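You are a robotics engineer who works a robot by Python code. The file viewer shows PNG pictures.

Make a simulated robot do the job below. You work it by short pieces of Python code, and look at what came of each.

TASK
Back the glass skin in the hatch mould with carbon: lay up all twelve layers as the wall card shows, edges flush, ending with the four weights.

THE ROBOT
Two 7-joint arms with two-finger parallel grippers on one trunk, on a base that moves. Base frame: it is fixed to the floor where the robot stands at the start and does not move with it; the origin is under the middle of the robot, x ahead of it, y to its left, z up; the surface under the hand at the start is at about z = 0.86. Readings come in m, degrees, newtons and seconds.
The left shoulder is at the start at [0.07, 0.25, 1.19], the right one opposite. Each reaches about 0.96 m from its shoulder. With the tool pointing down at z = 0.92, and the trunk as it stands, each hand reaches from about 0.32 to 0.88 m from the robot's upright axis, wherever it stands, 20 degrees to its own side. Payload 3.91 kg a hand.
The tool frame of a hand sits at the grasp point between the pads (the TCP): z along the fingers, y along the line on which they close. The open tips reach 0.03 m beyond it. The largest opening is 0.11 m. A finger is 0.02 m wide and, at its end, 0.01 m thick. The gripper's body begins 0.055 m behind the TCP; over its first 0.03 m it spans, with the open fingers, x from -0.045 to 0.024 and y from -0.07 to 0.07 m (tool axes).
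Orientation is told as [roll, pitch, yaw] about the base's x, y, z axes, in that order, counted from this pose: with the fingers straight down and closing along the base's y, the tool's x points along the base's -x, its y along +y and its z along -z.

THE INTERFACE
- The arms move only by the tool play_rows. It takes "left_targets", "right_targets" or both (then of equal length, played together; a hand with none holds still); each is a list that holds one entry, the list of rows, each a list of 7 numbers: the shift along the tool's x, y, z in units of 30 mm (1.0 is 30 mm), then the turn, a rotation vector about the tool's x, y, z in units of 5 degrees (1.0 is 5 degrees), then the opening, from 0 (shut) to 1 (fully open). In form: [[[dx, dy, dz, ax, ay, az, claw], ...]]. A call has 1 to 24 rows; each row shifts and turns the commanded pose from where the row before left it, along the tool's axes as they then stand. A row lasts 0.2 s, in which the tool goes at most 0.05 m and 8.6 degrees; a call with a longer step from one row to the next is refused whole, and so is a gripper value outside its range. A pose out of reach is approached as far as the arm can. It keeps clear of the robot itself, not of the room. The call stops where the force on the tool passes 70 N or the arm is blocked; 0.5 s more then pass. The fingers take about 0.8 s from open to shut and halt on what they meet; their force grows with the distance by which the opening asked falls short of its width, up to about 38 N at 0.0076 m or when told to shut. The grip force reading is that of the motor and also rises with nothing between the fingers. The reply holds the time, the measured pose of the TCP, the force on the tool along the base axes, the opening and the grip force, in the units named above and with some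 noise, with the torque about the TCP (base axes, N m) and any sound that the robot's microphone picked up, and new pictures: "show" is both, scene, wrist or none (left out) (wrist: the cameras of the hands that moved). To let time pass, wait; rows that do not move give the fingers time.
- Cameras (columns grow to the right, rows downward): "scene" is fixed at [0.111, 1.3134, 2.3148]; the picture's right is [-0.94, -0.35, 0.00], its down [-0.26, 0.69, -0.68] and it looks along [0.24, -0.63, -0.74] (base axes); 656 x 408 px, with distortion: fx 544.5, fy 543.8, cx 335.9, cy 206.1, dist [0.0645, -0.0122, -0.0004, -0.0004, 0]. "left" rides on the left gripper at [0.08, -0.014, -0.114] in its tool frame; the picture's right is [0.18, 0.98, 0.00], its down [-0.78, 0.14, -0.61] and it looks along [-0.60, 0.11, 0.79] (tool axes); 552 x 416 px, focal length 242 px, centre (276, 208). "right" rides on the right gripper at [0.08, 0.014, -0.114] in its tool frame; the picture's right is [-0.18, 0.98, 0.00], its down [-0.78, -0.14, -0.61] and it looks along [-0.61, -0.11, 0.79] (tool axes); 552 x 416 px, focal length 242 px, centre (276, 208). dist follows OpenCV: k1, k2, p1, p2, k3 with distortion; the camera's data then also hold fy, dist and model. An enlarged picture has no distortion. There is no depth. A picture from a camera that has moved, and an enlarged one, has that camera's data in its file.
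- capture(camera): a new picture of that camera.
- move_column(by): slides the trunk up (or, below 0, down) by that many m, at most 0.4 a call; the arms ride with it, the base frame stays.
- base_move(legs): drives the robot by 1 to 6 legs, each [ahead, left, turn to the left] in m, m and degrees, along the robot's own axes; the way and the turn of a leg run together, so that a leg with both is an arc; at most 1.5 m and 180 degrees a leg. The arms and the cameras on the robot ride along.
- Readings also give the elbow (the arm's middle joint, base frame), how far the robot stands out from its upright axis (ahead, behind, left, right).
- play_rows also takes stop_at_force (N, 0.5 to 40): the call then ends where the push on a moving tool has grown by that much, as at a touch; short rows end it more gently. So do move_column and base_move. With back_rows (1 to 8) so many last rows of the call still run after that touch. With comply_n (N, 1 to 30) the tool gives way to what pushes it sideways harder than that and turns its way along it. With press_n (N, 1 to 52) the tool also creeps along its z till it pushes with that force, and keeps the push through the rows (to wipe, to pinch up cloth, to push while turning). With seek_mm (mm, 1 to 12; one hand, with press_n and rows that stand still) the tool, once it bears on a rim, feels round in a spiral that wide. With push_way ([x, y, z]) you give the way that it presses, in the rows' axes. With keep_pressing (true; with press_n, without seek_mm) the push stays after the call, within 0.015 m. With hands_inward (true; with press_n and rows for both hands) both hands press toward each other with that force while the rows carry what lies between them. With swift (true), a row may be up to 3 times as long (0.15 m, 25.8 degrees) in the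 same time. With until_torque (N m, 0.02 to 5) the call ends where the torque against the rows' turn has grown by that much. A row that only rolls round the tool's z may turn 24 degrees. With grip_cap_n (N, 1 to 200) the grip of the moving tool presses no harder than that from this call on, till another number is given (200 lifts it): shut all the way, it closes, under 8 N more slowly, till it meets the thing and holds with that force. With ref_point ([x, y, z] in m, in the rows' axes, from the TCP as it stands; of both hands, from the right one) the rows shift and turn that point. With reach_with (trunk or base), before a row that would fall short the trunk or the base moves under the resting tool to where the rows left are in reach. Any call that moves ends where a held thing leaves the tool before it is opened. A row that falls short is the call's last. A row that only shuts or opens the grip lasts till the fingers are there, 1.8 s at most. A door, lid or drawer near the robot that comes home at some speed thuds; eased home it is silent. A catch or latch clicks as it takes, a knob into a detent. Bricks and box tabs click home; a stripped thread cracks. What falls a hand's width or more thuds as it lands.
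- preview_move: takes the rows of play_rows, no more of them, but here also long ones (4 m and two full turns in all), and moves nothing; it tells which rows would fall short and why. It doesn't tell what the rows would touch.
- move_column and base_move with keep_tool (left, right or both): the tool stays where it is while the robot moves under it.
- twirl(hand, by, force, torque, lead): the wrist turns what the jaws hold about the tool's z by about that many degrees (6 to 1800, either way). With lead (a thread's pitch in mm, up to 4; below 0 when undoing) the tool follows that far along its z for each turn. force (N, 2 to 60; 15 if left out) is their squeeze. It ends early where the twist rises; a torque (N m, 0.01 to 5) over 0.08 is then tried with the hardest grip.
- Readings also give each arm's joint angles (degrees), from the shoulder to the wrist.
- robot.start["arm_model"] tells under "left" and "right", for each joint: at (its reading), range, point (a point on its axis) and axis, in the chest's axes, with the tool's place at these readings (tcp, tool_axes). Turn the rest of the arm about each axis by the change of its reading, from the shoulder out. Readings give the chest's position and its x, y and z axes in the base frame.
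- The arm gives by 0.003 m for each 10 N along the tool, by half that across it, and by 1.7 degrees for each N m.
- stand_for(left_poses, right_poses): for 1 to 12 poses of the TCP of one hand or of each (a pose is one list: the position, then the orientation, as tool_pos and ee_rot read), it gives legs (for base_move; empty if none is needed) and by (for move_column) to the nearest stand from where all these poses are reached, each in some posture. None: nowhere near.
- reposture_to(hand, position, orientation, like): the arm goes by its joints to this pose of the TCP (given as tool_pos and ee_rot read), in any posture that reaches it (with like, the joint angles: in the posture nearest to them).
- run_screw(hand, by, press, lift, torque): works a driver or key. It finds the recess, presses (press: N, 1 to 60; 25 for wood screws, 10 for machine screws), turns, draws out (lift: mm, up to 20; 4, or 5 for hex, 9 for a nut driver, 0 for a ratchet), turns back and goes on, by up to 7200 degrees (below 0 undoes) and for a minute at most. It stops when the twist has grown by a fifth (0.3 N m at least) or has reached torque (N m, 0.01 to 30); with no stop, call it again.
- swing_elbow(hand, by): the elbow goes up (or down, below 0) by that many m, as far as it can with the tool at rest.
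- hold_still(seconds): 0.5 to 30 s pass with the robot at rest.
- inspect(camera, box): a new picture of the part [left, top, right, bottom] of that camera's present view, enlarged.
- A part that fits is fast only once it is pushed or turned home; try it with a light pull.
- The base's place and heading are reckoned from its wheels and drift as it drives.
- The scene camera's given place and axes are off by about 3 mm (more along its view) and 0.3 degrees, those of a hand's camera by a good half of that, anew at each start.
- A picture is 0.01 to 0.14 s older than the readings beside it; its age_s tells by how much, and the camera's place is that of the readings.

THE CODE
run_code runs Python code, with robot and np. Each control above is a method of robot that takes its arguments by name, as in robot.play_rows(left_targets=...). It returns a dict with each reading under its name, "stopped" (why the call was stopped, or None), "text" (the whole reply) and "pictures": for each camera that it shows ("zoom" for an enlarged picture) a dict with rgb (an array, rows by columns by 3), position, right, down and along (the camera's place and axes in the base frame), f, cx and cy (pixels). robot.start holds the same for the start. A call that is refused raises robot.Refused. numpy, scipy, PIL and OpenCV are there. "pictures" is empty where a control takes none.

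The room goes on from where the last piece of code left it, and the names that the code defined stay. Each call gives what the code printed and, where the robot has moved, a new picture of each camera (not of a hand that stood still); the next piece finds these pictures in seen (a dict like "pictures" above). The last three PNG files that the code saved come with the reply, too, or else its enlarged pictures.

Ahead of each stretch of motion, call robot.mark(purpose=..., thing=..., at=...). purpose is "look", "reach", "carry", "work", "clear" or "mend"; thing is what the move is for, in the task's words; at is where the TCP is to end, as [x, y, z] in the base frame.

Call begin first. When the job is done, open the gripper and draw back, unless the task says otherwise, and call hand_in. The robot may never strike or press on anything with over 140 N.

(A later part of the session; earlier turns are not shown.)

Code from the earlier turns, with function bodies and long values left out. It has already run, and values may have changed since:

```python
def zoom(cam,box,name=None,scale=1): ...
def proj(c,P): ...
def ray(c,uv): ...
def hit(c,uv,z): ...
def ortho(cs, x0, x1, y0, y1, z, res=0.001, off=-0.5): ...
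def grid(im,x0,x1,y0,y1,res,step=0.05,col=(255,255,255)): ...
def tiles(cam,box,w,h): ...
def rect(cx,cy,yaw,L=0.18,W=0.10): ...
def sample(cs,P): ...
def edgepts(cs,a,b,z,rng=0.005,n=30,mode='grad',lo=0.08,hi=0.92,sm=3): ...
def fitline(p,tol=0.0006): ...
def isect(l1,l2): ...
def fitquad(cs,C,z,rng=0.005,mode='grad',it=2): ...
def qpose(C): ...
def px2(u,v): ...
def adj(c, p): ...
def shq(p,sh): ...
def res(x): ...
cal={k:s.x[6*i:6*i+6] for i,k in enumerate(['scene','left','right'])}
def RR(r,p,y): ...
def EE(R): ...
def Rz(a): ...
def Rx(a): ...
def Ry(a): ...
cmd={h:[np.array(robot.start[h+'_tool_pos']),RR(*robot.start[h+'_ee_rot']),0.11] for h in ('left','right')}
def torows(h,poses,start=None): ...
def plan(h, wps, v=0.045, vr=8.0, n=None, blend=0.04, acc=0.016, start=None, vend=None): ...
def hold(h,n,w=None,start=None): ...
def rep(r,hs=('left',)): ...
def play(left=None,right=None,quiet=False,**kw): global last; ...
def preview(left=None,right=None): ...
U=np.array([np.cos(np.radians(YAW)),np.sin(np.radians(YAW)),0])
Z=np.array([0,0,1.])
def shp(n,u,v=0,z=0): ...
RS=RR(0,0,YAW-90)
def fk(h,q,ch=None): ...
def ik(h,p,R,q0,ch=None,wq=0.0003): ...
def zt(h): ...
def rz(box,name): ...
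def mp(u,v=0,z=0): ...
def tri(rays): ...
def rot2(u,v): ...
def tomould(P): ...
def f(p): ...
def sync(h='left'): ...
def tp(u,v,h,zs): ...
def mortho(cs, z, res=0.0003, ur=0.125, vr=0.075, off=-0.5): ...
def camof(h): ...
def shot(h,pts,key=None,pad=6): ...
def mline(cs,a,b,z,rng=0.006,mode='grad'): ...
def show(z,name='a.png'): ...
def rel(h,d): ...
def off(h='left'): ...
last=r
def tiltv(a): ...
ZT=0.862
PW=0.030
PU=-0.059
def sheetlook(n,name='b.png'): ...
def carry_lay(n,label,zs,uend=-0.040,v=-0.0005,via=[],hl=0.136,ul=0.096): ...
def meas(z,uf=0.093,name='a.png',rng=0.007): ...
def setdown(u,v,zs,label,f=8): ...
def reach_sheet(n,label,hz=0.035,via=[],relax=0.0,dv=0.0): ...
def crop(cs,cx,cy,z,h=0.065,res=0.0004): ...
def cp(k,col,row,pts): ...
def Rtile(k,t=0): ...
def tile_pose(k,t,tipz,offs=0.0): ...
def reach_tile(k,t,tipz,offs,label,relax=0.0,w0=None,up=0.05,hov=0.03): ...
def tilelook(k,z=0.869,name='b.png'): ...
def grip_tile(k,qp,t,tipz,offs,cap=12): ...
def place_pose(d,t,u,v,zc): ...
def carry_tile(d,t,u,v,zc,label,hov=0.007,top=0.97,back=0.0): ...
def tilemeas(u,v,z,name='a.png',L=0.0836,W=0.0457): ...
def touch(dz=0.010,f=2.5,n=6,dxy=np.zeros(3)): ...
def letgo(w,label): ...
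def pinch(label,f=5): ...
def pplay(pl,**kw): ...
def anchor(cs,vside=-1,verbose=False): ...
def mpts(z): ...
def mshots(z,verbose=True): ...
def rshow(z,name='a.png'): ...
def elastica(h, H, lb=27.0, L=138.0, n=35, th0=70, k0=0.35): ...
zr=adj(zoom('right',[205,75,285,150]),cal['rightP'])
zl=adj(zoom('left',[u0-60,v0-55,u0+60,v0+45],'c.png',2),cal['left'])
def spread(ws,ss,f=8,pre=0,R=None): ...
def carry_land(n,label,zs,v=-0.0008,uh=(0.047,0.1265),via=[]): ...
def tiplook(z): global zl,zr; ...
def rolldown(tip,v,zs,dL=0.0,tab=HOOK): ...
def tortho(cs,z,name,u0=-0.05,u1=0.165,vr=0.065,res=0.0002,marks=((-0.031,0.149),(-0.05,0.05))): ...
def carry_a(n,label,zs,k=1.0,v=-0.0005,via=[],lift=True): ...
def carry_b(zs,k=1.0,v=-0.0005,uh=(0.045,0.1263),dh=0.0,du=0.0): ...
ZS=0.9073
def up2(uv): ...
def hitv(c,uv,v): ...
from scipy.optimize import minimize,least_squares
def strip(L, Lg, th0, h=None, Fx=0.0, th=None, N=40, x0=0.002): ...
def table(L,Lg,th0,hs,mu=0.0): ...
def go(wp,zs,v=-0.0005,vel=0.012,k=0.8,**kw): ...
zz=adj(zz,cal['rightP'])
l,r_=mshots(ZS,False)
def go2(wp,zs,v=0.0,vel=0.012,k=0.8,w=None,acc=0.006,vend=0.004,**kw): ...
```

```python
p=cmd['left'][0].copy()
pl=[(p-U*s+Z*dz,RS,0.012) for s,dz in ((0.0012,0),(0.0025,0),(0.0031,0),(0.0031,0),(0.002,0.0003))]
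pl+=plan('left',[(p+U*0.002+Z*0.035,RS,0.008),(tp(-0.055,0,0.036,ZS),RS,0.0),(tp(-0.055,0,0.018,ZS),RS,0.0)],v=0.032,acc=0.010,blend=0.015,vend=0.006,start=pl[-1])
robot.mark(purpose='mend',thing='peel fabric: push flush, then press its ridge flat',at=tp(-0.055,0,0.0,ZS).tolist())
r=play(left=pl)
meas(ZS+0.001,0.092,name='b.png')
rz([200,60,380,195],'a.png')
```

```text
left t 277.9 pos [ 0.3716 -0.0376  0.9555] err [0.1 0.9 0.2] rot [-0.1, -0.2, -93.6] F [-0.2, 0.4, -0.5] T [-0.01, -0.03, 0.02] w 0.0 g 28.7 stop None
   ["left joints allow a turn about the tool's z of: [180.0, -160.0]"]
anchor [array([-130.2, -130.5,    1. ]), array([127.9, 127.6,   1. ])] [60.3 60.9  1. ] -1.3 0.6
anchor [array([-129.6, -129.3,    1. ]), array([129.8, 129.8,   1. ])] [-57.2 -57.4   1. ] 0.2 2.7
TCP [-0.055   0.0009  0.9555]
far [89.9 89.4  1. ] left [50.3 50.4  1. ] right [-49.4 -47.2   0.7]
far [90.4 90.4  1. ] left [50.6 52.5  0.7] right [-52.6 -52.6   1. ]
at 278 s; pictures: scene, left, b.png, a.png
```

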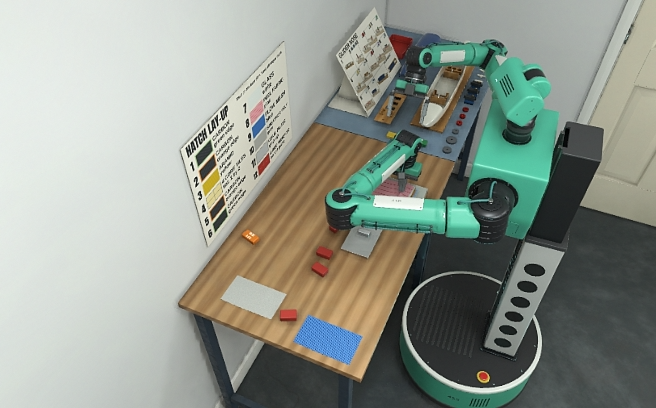

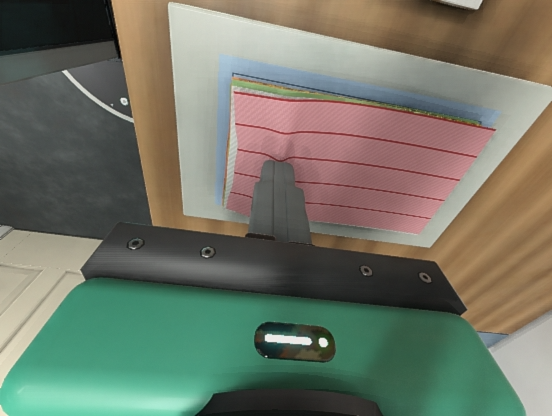

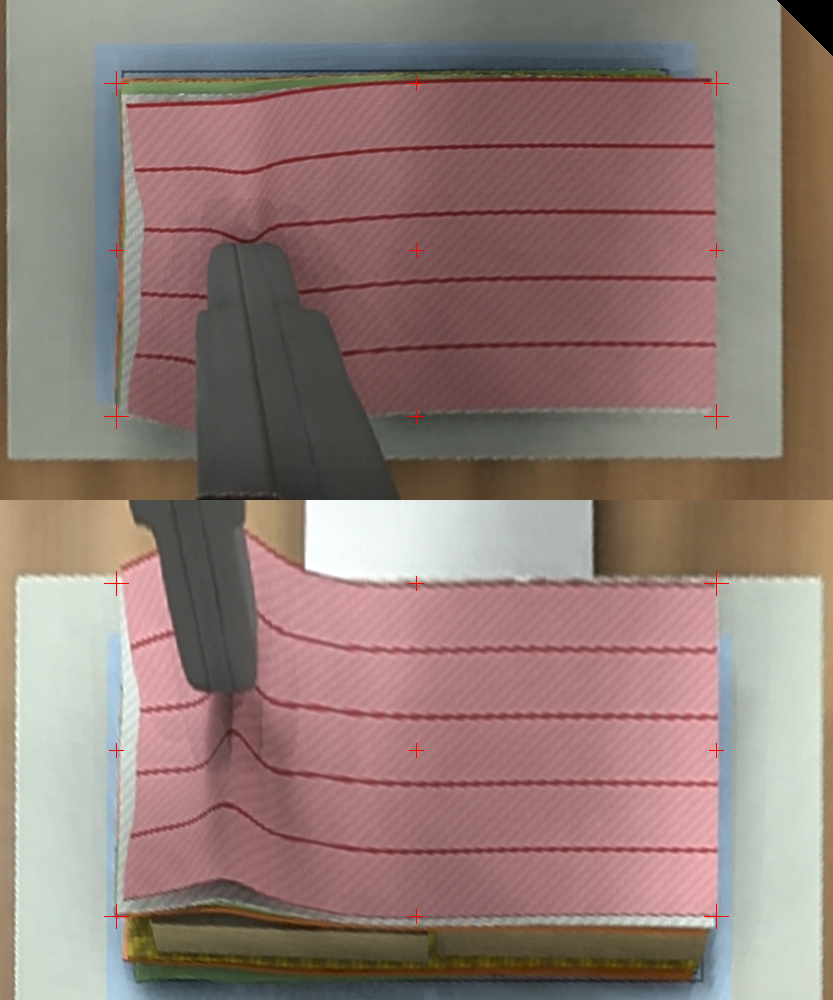

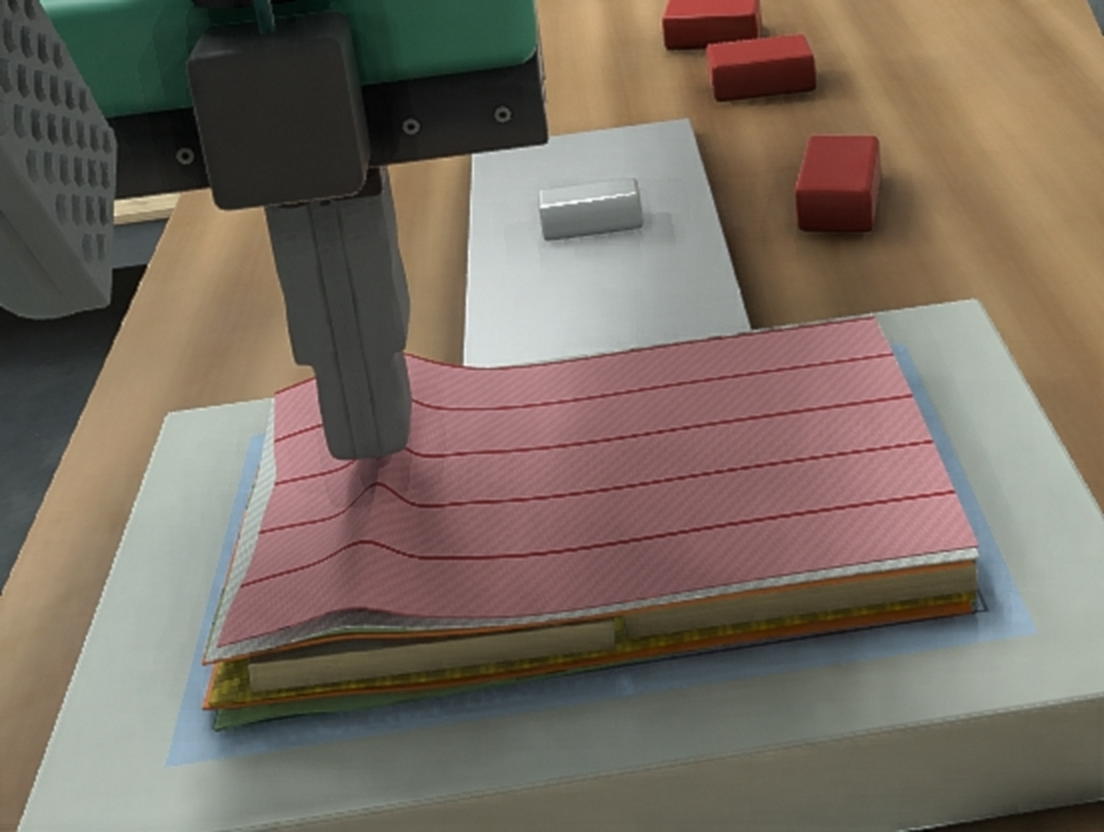

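```python
r=go2([(-0.0555,0.008),(-0.0572,-0.0015)],ZS,vel=0.005,acc=0.003,vend=0.0015,stop_at_force=5)
meas(ZS+0.001,0.092,name='b.png')
rz([200,60,380,195],'a.png');rz([290,75,370,155],'c.png')
```

```text
left t 279.7 pos [ 0.3691 -0.038   0.9347] err [-0.1  1.1 -0.9] rot [-0.1, -0.2, -93.6] F [0.5, 1.7, 2.9] T [0.01, 0.01, -0.03] w 0.0 g 27.8 stop None
   ["left joints allow a turn about the tool's z of: [180.0, -160.0]"]
TCP [-0.0574  0.0004  0.9347]
anchor [array([-129.4, -129.4,    1. ]), array([127.8, 127.8,   1. ])] [60.  60.2  0.8] -0.8 0.1
anchor [array([-129.4, -129.1,    1. ]), array([129.9, 130. ,   1. ])] [-57.2 -57.5   1. ] 0.3 2.6
TCP [-0.0574  0.0004  0.9347]
far [89.6 89.6  1. ] left [49.6 49.3  0.9] right [-48.8 -47.3   0.9]
far [90.7 90.8  1. ] left [49.8 52.3  0.6] right [-53.2 -52.8   1. ]
at 280 s; pictures: scene, left, b.png, a.png, c.png
```

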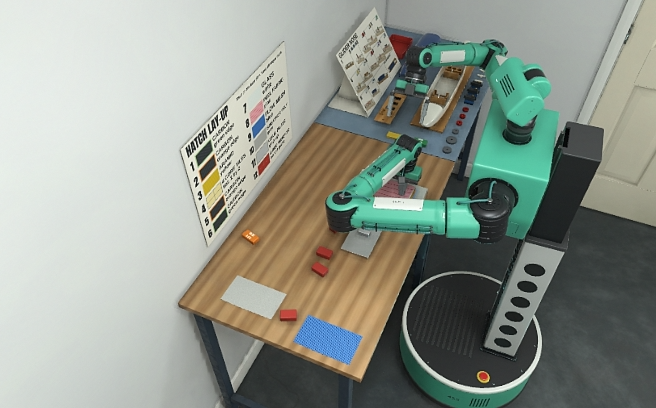

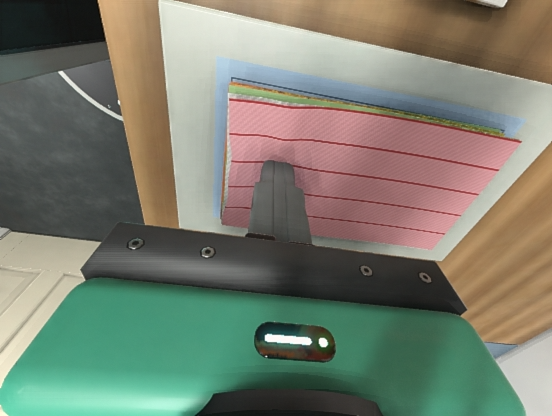

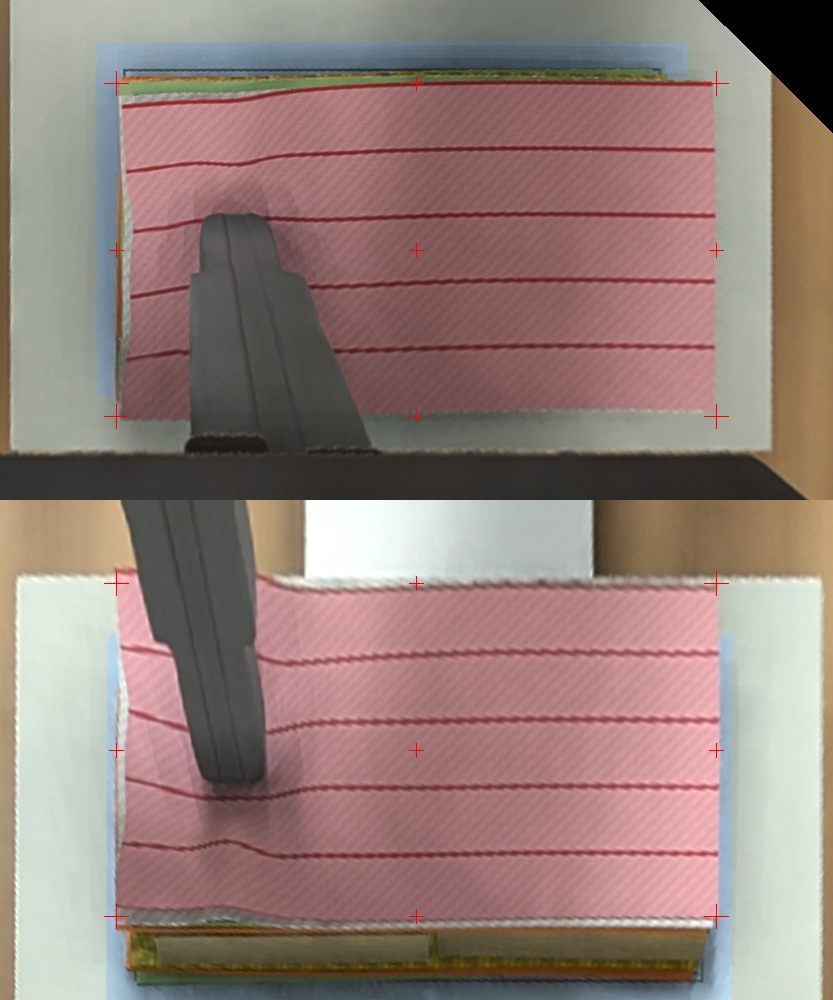

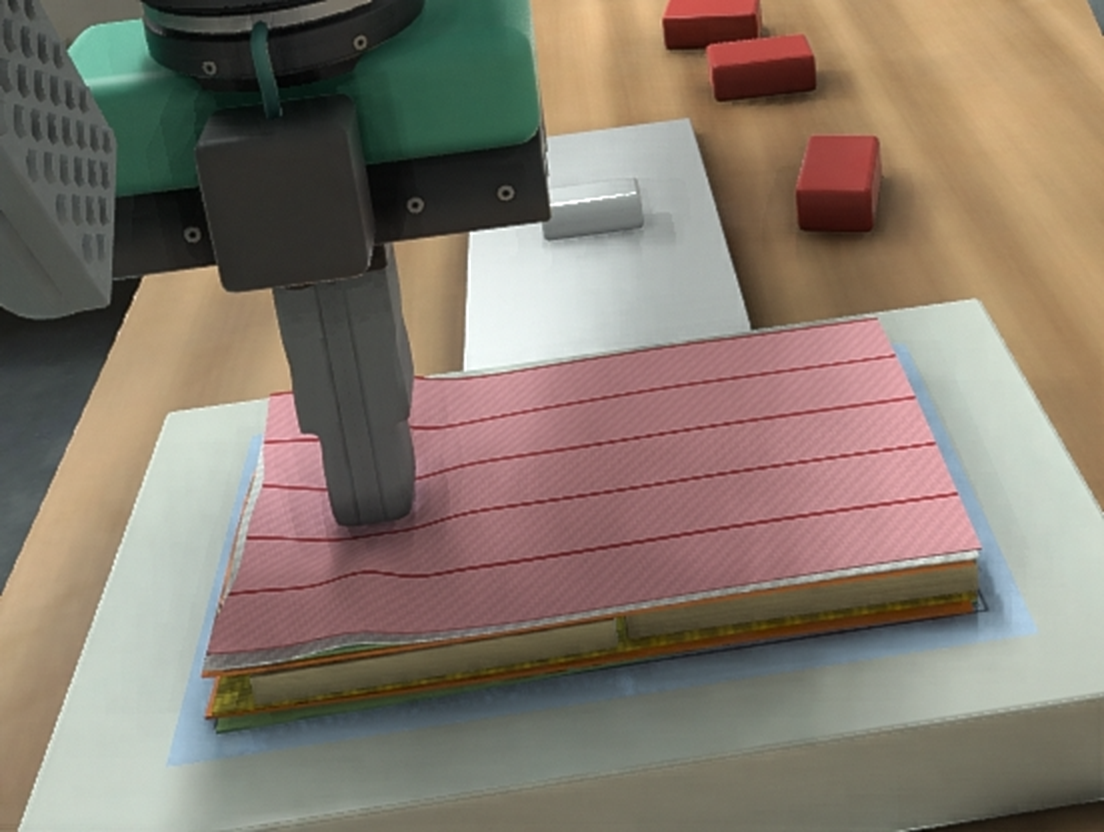

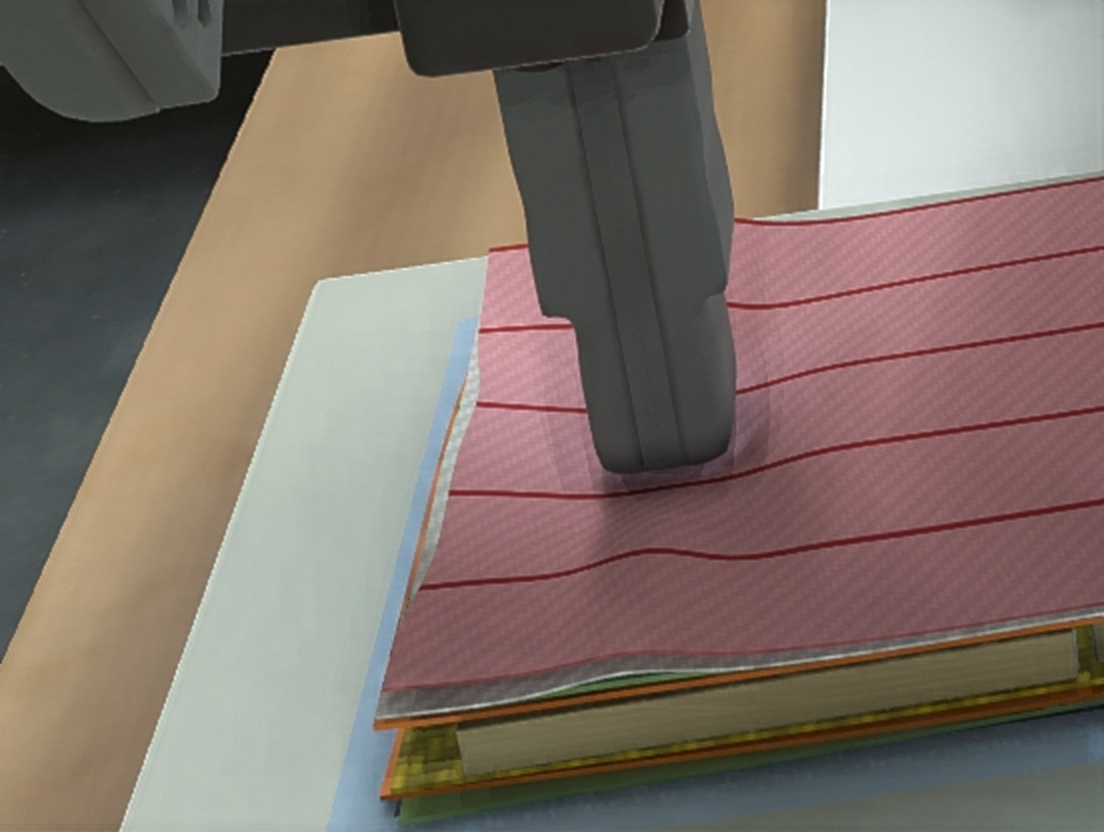

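```python
print(PU,PW)
PU=-0.056;PW=0.036
pin=reach_sheet('mesh','flow mesh (blue), layer 9',hz=0.045,relax=0.0006)
cs=shot('left',[shp('mesh',a,b,ZT) for a in (-0.10,0.10) for b in (-0.06,0.06)])
tortho(cs,ZT,'b.png',marks=((-0.034,0.146),(-0.05,0.05)))
rz([200,60,380,195],'a.png')
zs_=zoom('scene',[350,165,428,215],'c.png',2)
```

```text
-0.059 0.03
left t 285.6 pos [0.3667 0.5772 0.894 ] err [ 1.5  3.  -2. ] rot [0.0, -0.2, -93.4] F [-0.1, 0.4, 0.3] T [-0.01, -0.01, 0.02] w 0.0361 g 0.2 stop None
   ["left joints allow a turn about the tool's z of: [90.0, -250.0]"]
at 286 s; pictures: scene, left, b.png, a.png, c.png
```

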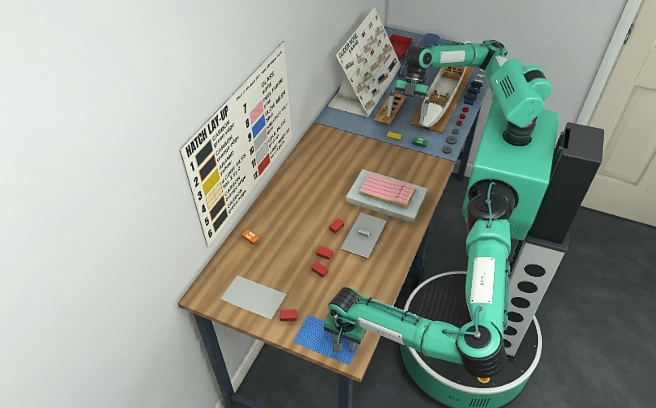

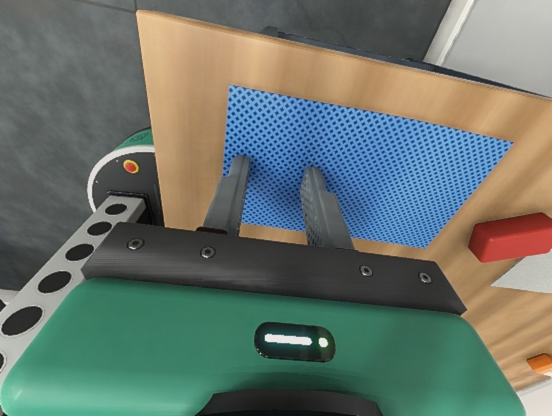

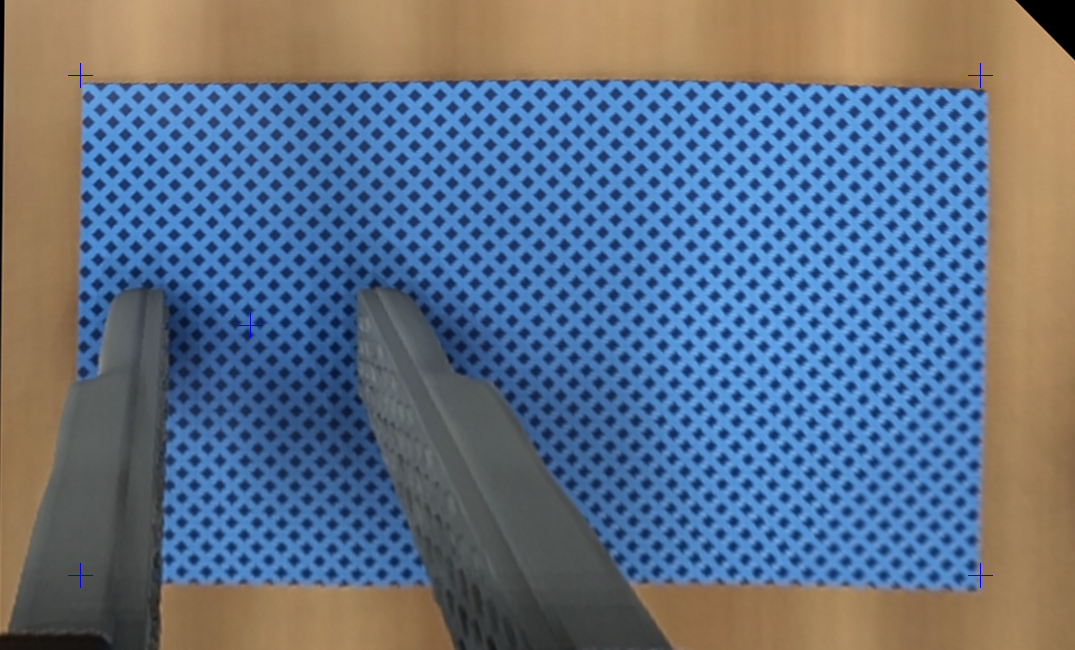

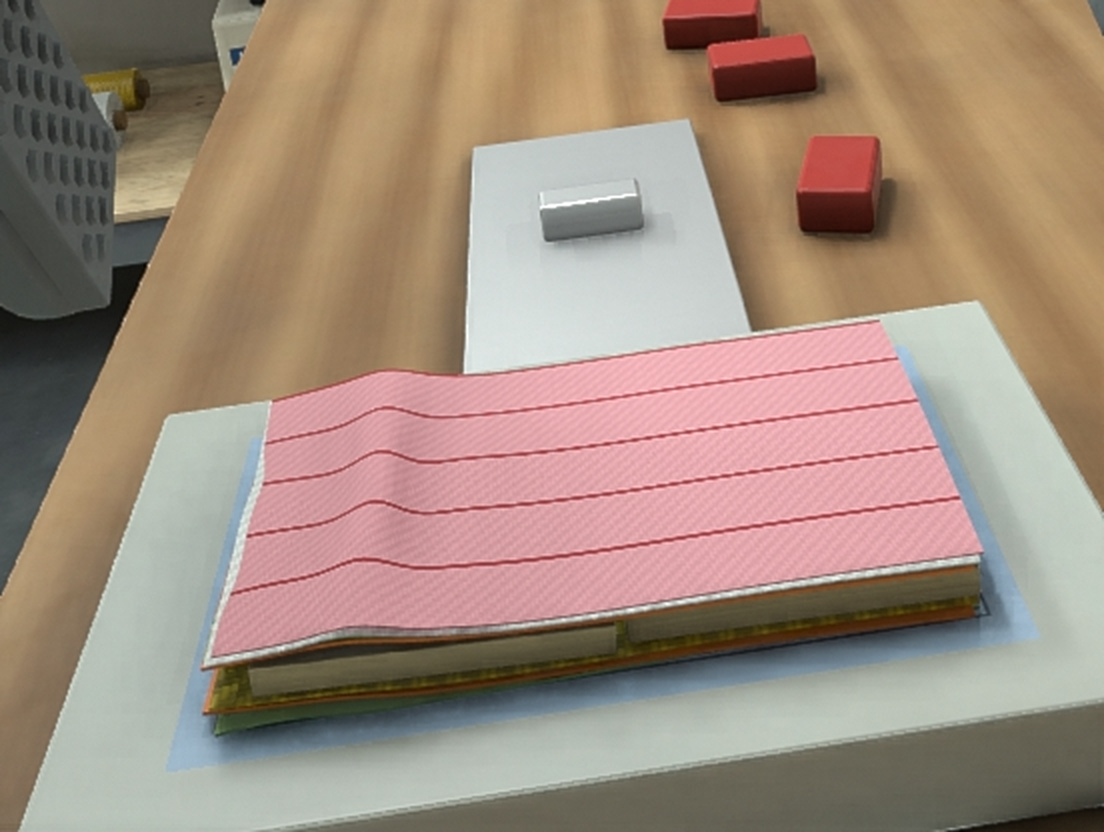

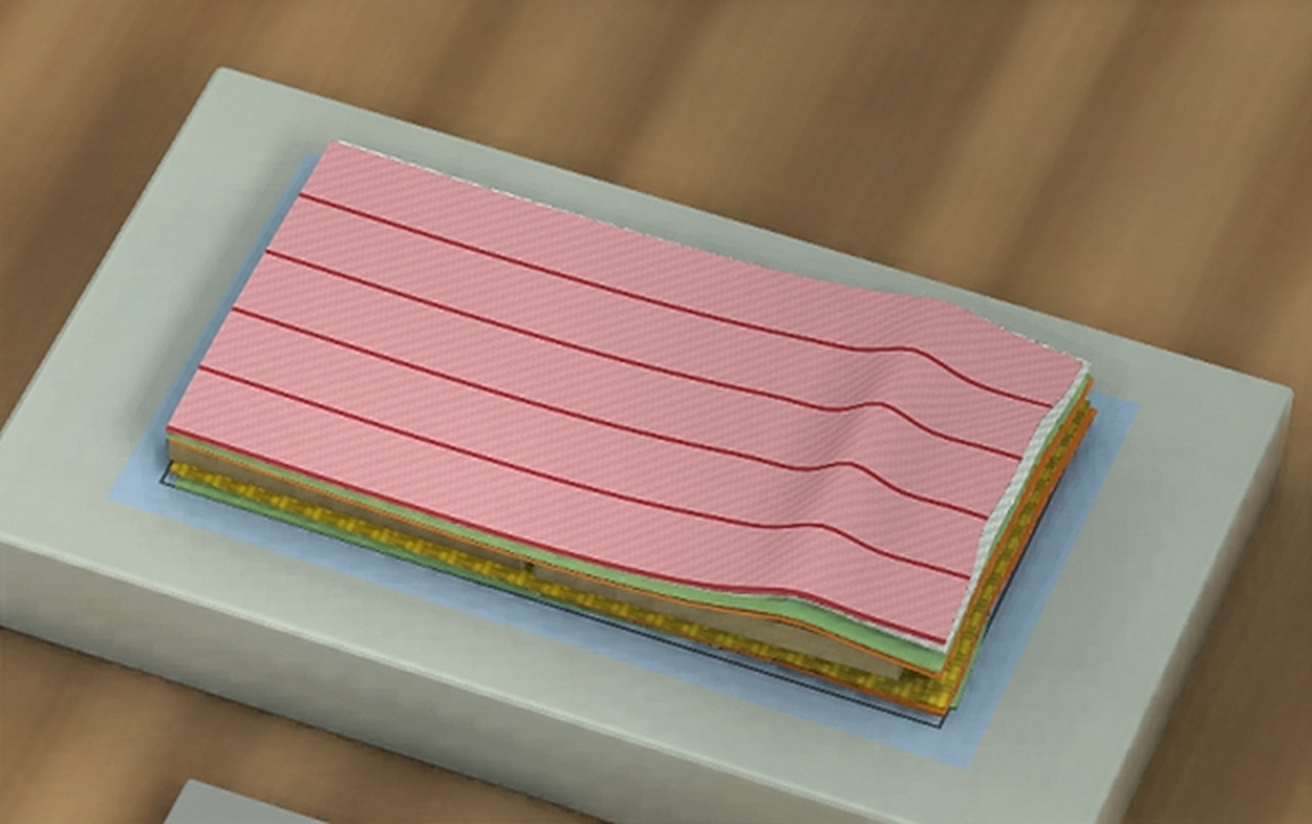

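```python
def pinch2(label,f=10,pre=3):
    p,R,w=cmd['left'];p=p.copy()
    robot.mark(purpose='work',thing=label+': pinch up',at=p.tolist())
    pl=[(p,R,w)]*pre+[(p+U*1e-4*(i%2),R,x) for i,x in enumerate(np.r_[np.linspace(w,0,6)[1:],0,0])]
    return pplay(pl,press_n=f,grip_cap_n=200)
r=pinch2('flow mesh (blue), layer 9')
cs=shot('left',[shp('mesh',a,b,ZT) for a in (-0.11,0.09) for b in (-0.06,0.06)])
tortho(cs,ZT,'a.png',marks=((-0.018,0.13),(-0.05,0.05)))
```

```text
left t 288.8 pos [0.3676 0.5751 0.8915] err [ 2.4  0.9 -4.5] rot [0.1, -0.3, -93.4] F [-2.2, -1.8, 8.9] T [0.01, 0.1, 0.05] w 0.0025 g 37.2 stop None
   ["left joints allow a turn about the tool's z of: [90.0, -250.0]"]
at 289 s; pictures: scene, left, a.png
```

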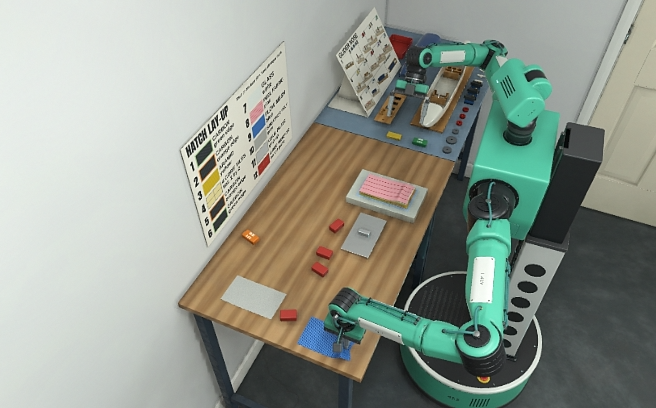

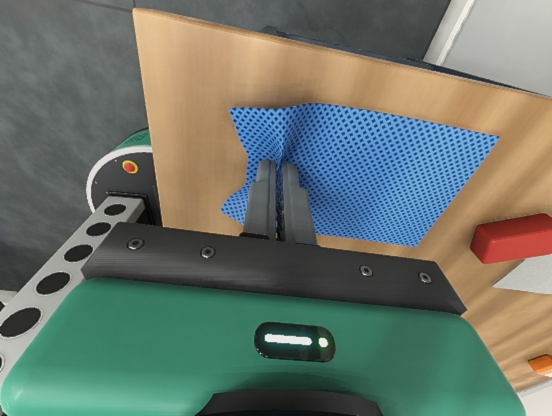

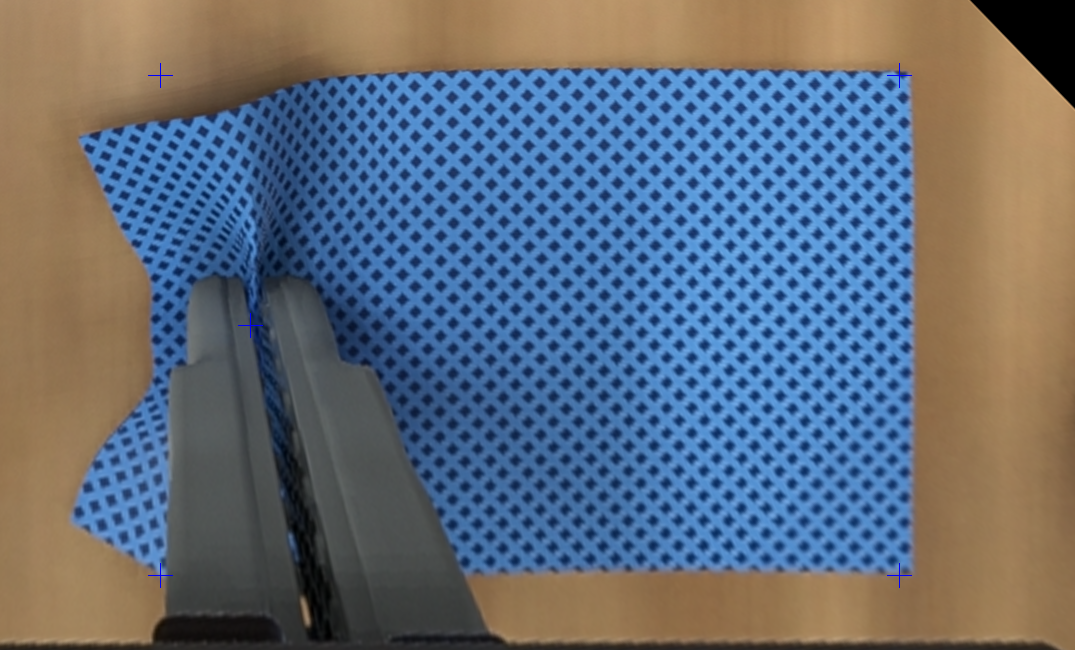

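```python
ZS=0.9082
r=carry_a('mesh','flow mesh (blue), layer 9',ZS,0.98,v=-0.001)
tiplook(ZS+0.0005)
zr2=adj(rz([170,20,400,195],'a.png'),cal['rightP']);zr2['position']=zr['position']
```

```text
left t 294.8 pos [0.5025 0.0581 1.0832] err [-0.5  1.2  0.4] rot [0.0, -0.2, -93.4] F [-0.6, -0.1, 0.3] T [-0.01, -0.04, -0.01] w 0.0025 g 36.8 stop None
   ["left joints allow a turn about the tool's z of: [160.0, -180.0]"]
left t 296.8 pos [ 0.5202 -0.0464  1.0833] err [0. 2. 2.] rot [0.0, -0.2, -93.4] F [0.4, 0.9, -0.3] T [-0.01, 0.03, -0.01] w 0.0025 g 36.6 stop None
   ["left joints allow a turn about the tool's z of: [160.0, -180.0]"]
anchor [array([-129.6, -129.6,    1. ]), array([127.9, 129.2,   0.5])] [59.2 59.3  1. ] 0.4 -0.8
anchor [array([-130. , -129.9,    1. ]), array([129.9, 129.8,   1. ])] [-57.5 -57.7   1. ] -0.0 2.4
at 297 s; pictures: scene, left, b.png, c.png, a.png
```

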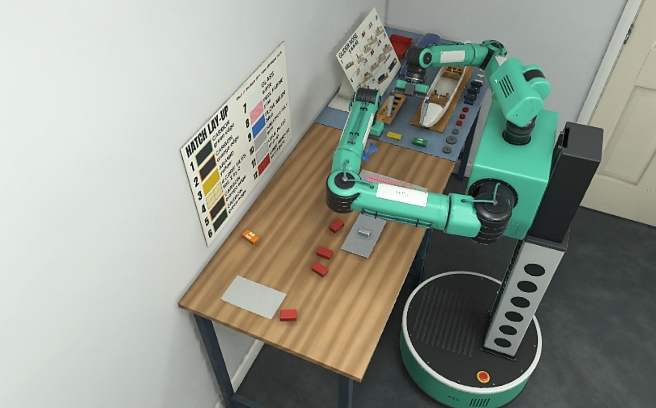

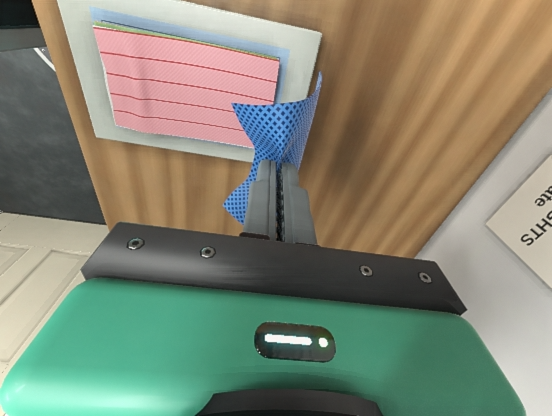

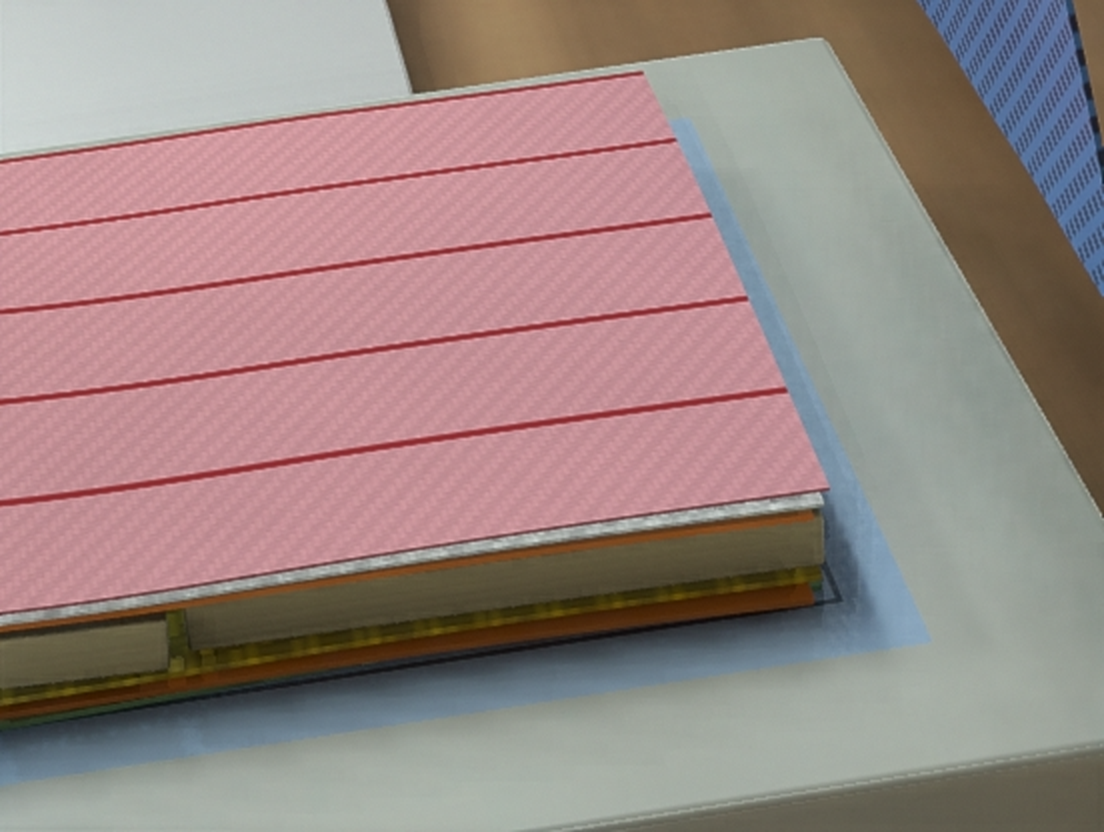

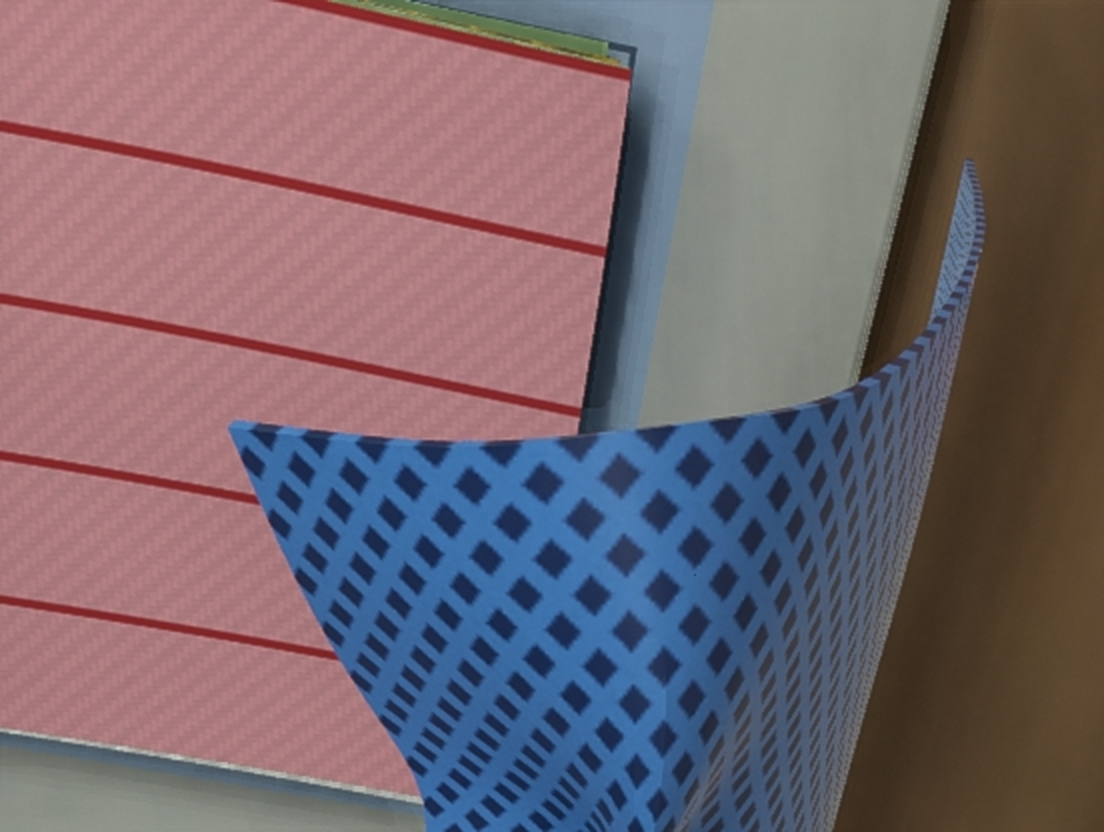

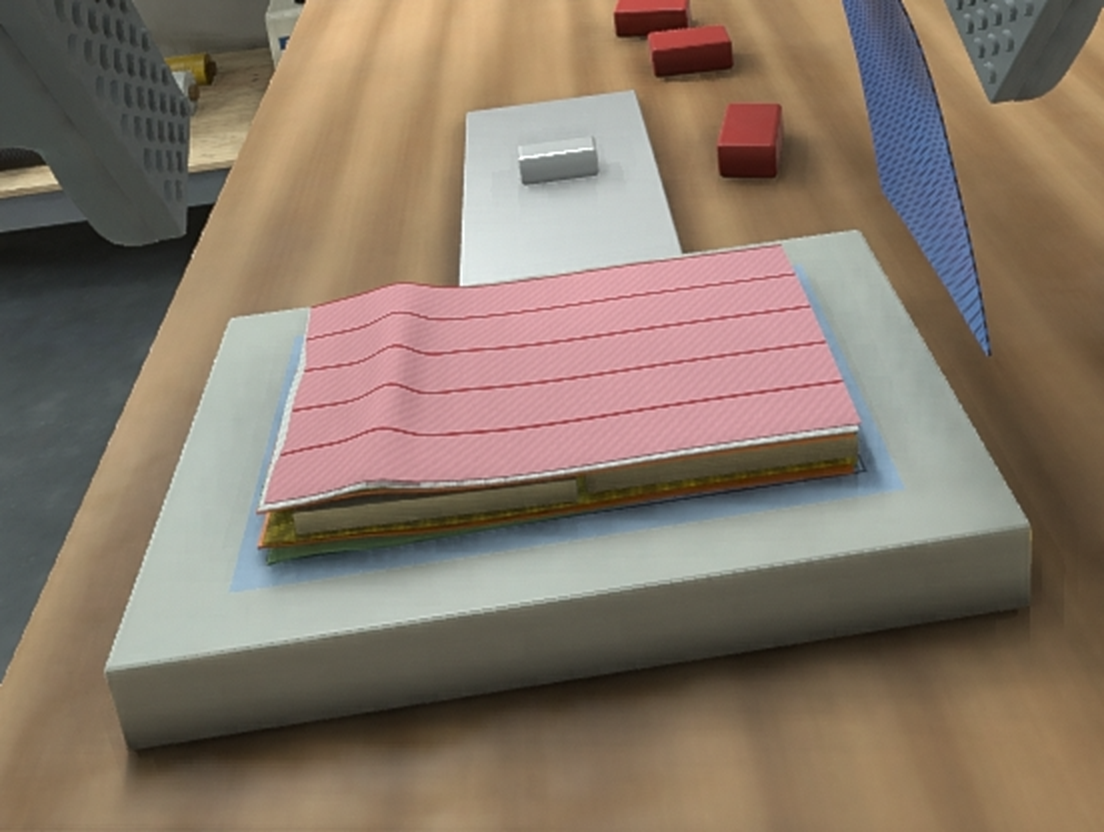

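```python
P,e=tri([(zl,(968/2,158/2)),(zr2,up2((883,192)))]);print(tomould(P),e)
print(tomould(hitv(zr2,up2((989,355)),-0.0495)),tomould(hitv(zr2,up2((883,192)),0.0505)))
print('TCP',tomould(np.array(last['left_tool_pos'])))
for uv in [(980,290),(965,215),(945,140),(922,60),(902,0)]: print(tomould(hitv(zr2,up2(uv),-0.0495)))
# the peel as check: tip +26,-129 ; D=124.8 at h=45.9 ; 132 at 27 ; 136.4 at 3
def strip2(L,Lg,th0,h=None,Fx=0,th=None,z0=0.0):
    x,z,t=strip(L,Lg,th0,None if h is None else h+z0,Fx,th);return x,z+z0,t
for L,Lg,th0,z0 in ((0.1365,0.042,0.8,0.003),(0.138,0.046,0.65,0.005),(0.139,0.047,0.8,0.004),(0.140,0.052,0.65,0.005)):
    x,z,t=strip2(L,Lg,th0,z0=z0)
    T=table(L,Lg,th0,[h+z0 for h in (0.12,0.11,0.1,0.085,0.07,0.0459,0.027,0.012,0.003)],0.2)
    print(L,Lg,th0,z0,'free',np.round([x[-1]*1000,z[-1]*1000,np.degrees(t[-1])],1),np.round(T[:,1]*1000,1))
```

```text
[0.1307 0.0502 0.924 ] [np.float64(0.8), np.float64(0.8)]
[ 0.1307 -0.0495  0.925 ] [0.1316 0.0505 0.9239]
TCP [0.0939 0.001  1.0833]
[ 0.128  -0.0495  0.9482]
[ 0.1237 -0.0495  0.974 ]
[ 0.1181 -0.0495  0.9989]
[ 0.112  -0.0495  1.0243]
[ 0.1068 -0.0495  1.0426]
0.1365 0.042 0.8 0.003 free [  25.1 -129.3    2.7] [ 59.2  75.9  87.5  99.7 108.3 122.1 130.2 134.9 137. ]
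0.138 0.046 0.65 0.005 free [  24.3 -129.7    3.3] [ 59.2  75.9  87.5  99.9 108.6 121.7 130.  135.1 137.7]
0.139 0.047 0.8 0.004 free [  30.2 -129.8    4.4] [ 63.2  79.8  91.5 104.  112.8 124.9 132.6 137.1 139.3]
0.14 0.052 0.65 0.005 free [  29.8 -130.8    5.4] [ 64.1  80.2  91.7 104.2 113.  124.4 132.2 137.1 139.7]
at 297 s; pictures: none, as the robot has not moved
```

```python
def fitstrip(dx,dz,th0=0.8,z0=0.003):
    def res(q):
        x,z,t=strip2(q[0],q[1],th0,z0=z0);return [x[-1]-dx,z[-1]+dz]
    q=least_squares(res,[0.138,0.045],diff_step=1e-3).x;return q
HS=[0.126,0.122,0.118,0.11,0.1,0.085,0.07,0.045,0.027,0.02,0.012,0.003]
q=fitstrip(0.0368,0.1288);print(q)
T=table(q[0],q[1],0.8,[h+0.003 for h in HS],0.2);print([(h,round(D*1000,1),round(a)) for h,D,a in zip(HS,T[:,1],T[:,2])])
```

```text
[0.1384 0.0524]
[(0.126, np.float64(48.2), 15), (0.122, np.float64(59.4), 24), (0.118, np.float64(67.9), 30), (0.11, np.float64(80.9), 42), (0.1, np.float64(92.9), 53), (0.085, np.float64(105.7), 67), (0.07, np.float64(114.7), 79), (0.045, np.float64(125.7), 90), (0.027, np.float64(132.5), 90), (0.02, np.float64(134.6), 90), (0.012, np.float64(136.8), 90), (0.003, np.float64(138.9), 90)]
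at 297 s; pictures: none, as the robot has not moved
```

```python
PT=[(0.1265,0.020),(0.1245,0.042),(0.122,0.057),(0.118,0.0675),(0.11,0.0815),(0.1,0.094),(0.085,0.107),(0.07,0.116),(0.045,0.127)]
r=go([(0.0915-D,h) for h,D in PT],ZS,v=-0.0008,vel=0.016,k=0.4)
meas(ZS+0.001,0.092,name='b.png')
rz([170,20,400,195],'a.png')
```

```text
left t 300.2 pos [ 0.3893 -0.0402  0.9842] err [-1.6  1.1  1.8] rot [0.0, -0.2, -93.4] F [0.0, -0.1, -0.1] T [-0.03, -0.04, -0.02] w 0.0025 g 36.9 stop None
   ["left joints allow a turn about the tool's z of: [180.0, -160.0]"]
TCP [-0.0371 -0.0006  0.9842]
anchor [array([-129.3, -129.5,    1. ]), array([128.6, 128.6,   1. ])] [60.1 60.5  1. ] -0.4 0.3
anchor [array([-130. , -129.7,    1. ]), array([129.8, 129.8,   1. ])] [-57.8 -58.1   0.9] -0.0 2.0
TCP [-0.0371 -0.0006  0.9842]
far [88.1 88.4  1. ] left [49.7 51.2  0.9] right [-50.9 -48.3   0.5]
far [88.5 88.9  1. ] left [59.  49.8  0.4] right [-54.  -54.1   0.9]
at 300 s; pictures: scene, left, b.png, a.png
```

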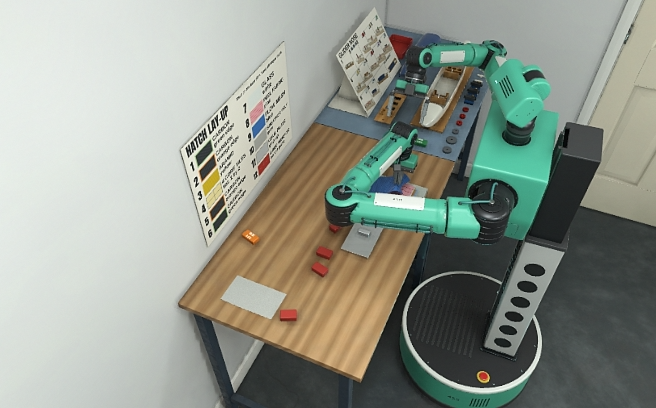

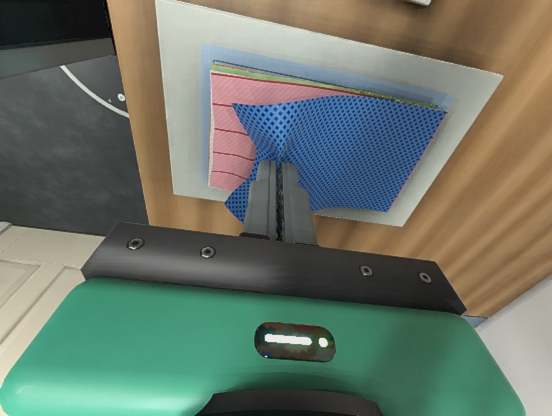

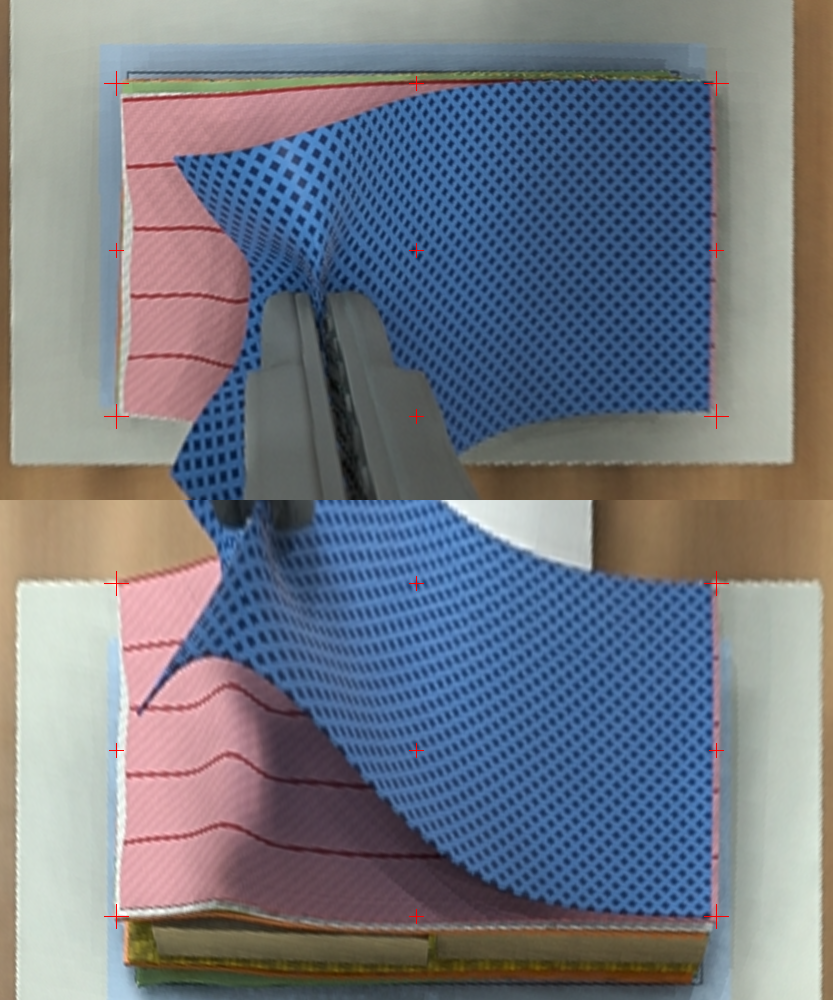

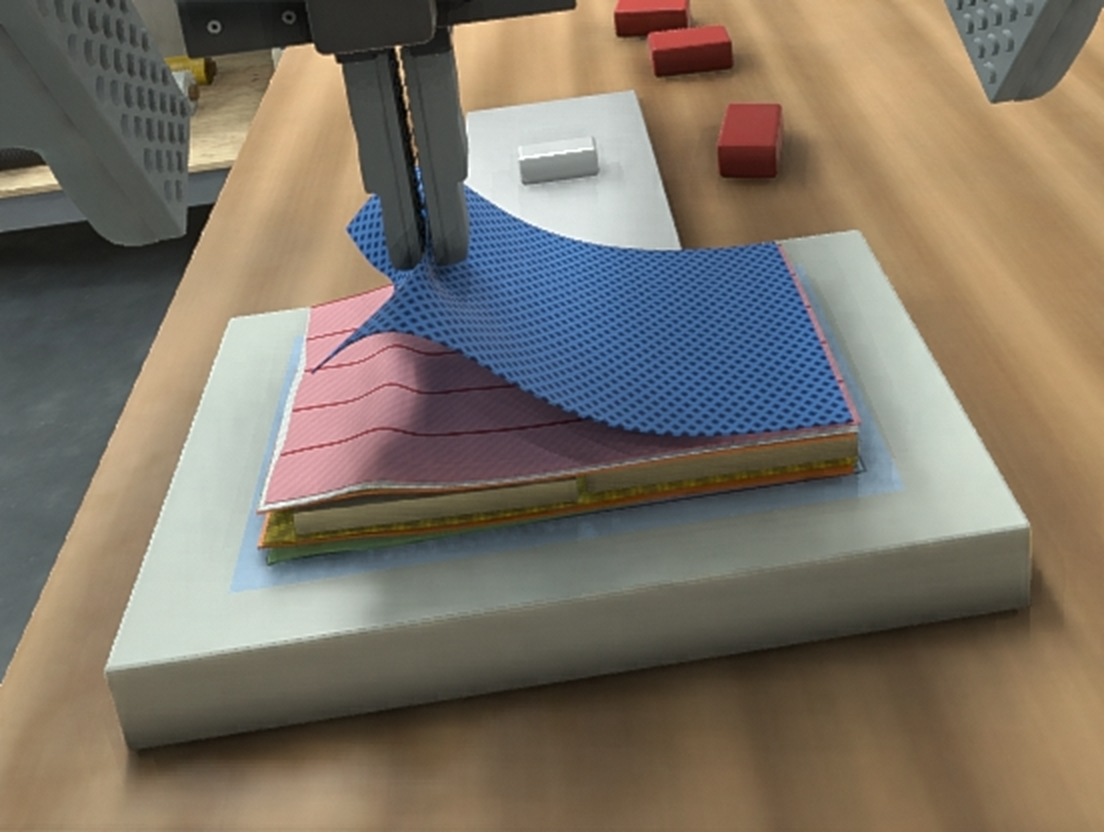

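```python
r=go([(-0.0418,0.027),(-0.0438,0.019),(-0.0452,0.011)],ZS,v=-0.0012,vel=0.009,k=0.8)
meas(ZS+0.001,0.092,name='b.png')
rz([200,60,380,195],'a.png')
```

```text
left t 301.7 pos [ 0.3819 -0.0402  0.9499] err [-0.6  1.   2.1] rot [0.0, -0.2, -93.4] F [0.0, -0.2, 0.2] T [-0.01, -0.01, -0.01] w 0.0025 g 37.3 stop None
   ["left joints allow a turn about the tool's z of: [180.0, -160.0]"]
TCP [-0.0445 -0.0011  0.9499]
anchor [array([-129.2, -129.5,    1. ]), array([126.8, 126.8,   1. ])] [60.6 60.9  0.9] -1.3 0.8
anchor [array([-130. , -129.7,    1. ]), array([129.8, 129.7,   1. ])] [-57.9 -57.9   0.9] -0.0 2.1
TCP [-0.0445 -0.0011  0.9499]
far [90.3 90.3  1. ] left [51.6 51.3  1. ] right [-47.7 -47.1   1. ]
far [91.5 91.5  1. ] left [50.8 50.8  0.9] right [-53.7 -53.9   1. ]
at 302 s; pictures: scene, left, b.png, a.png
```

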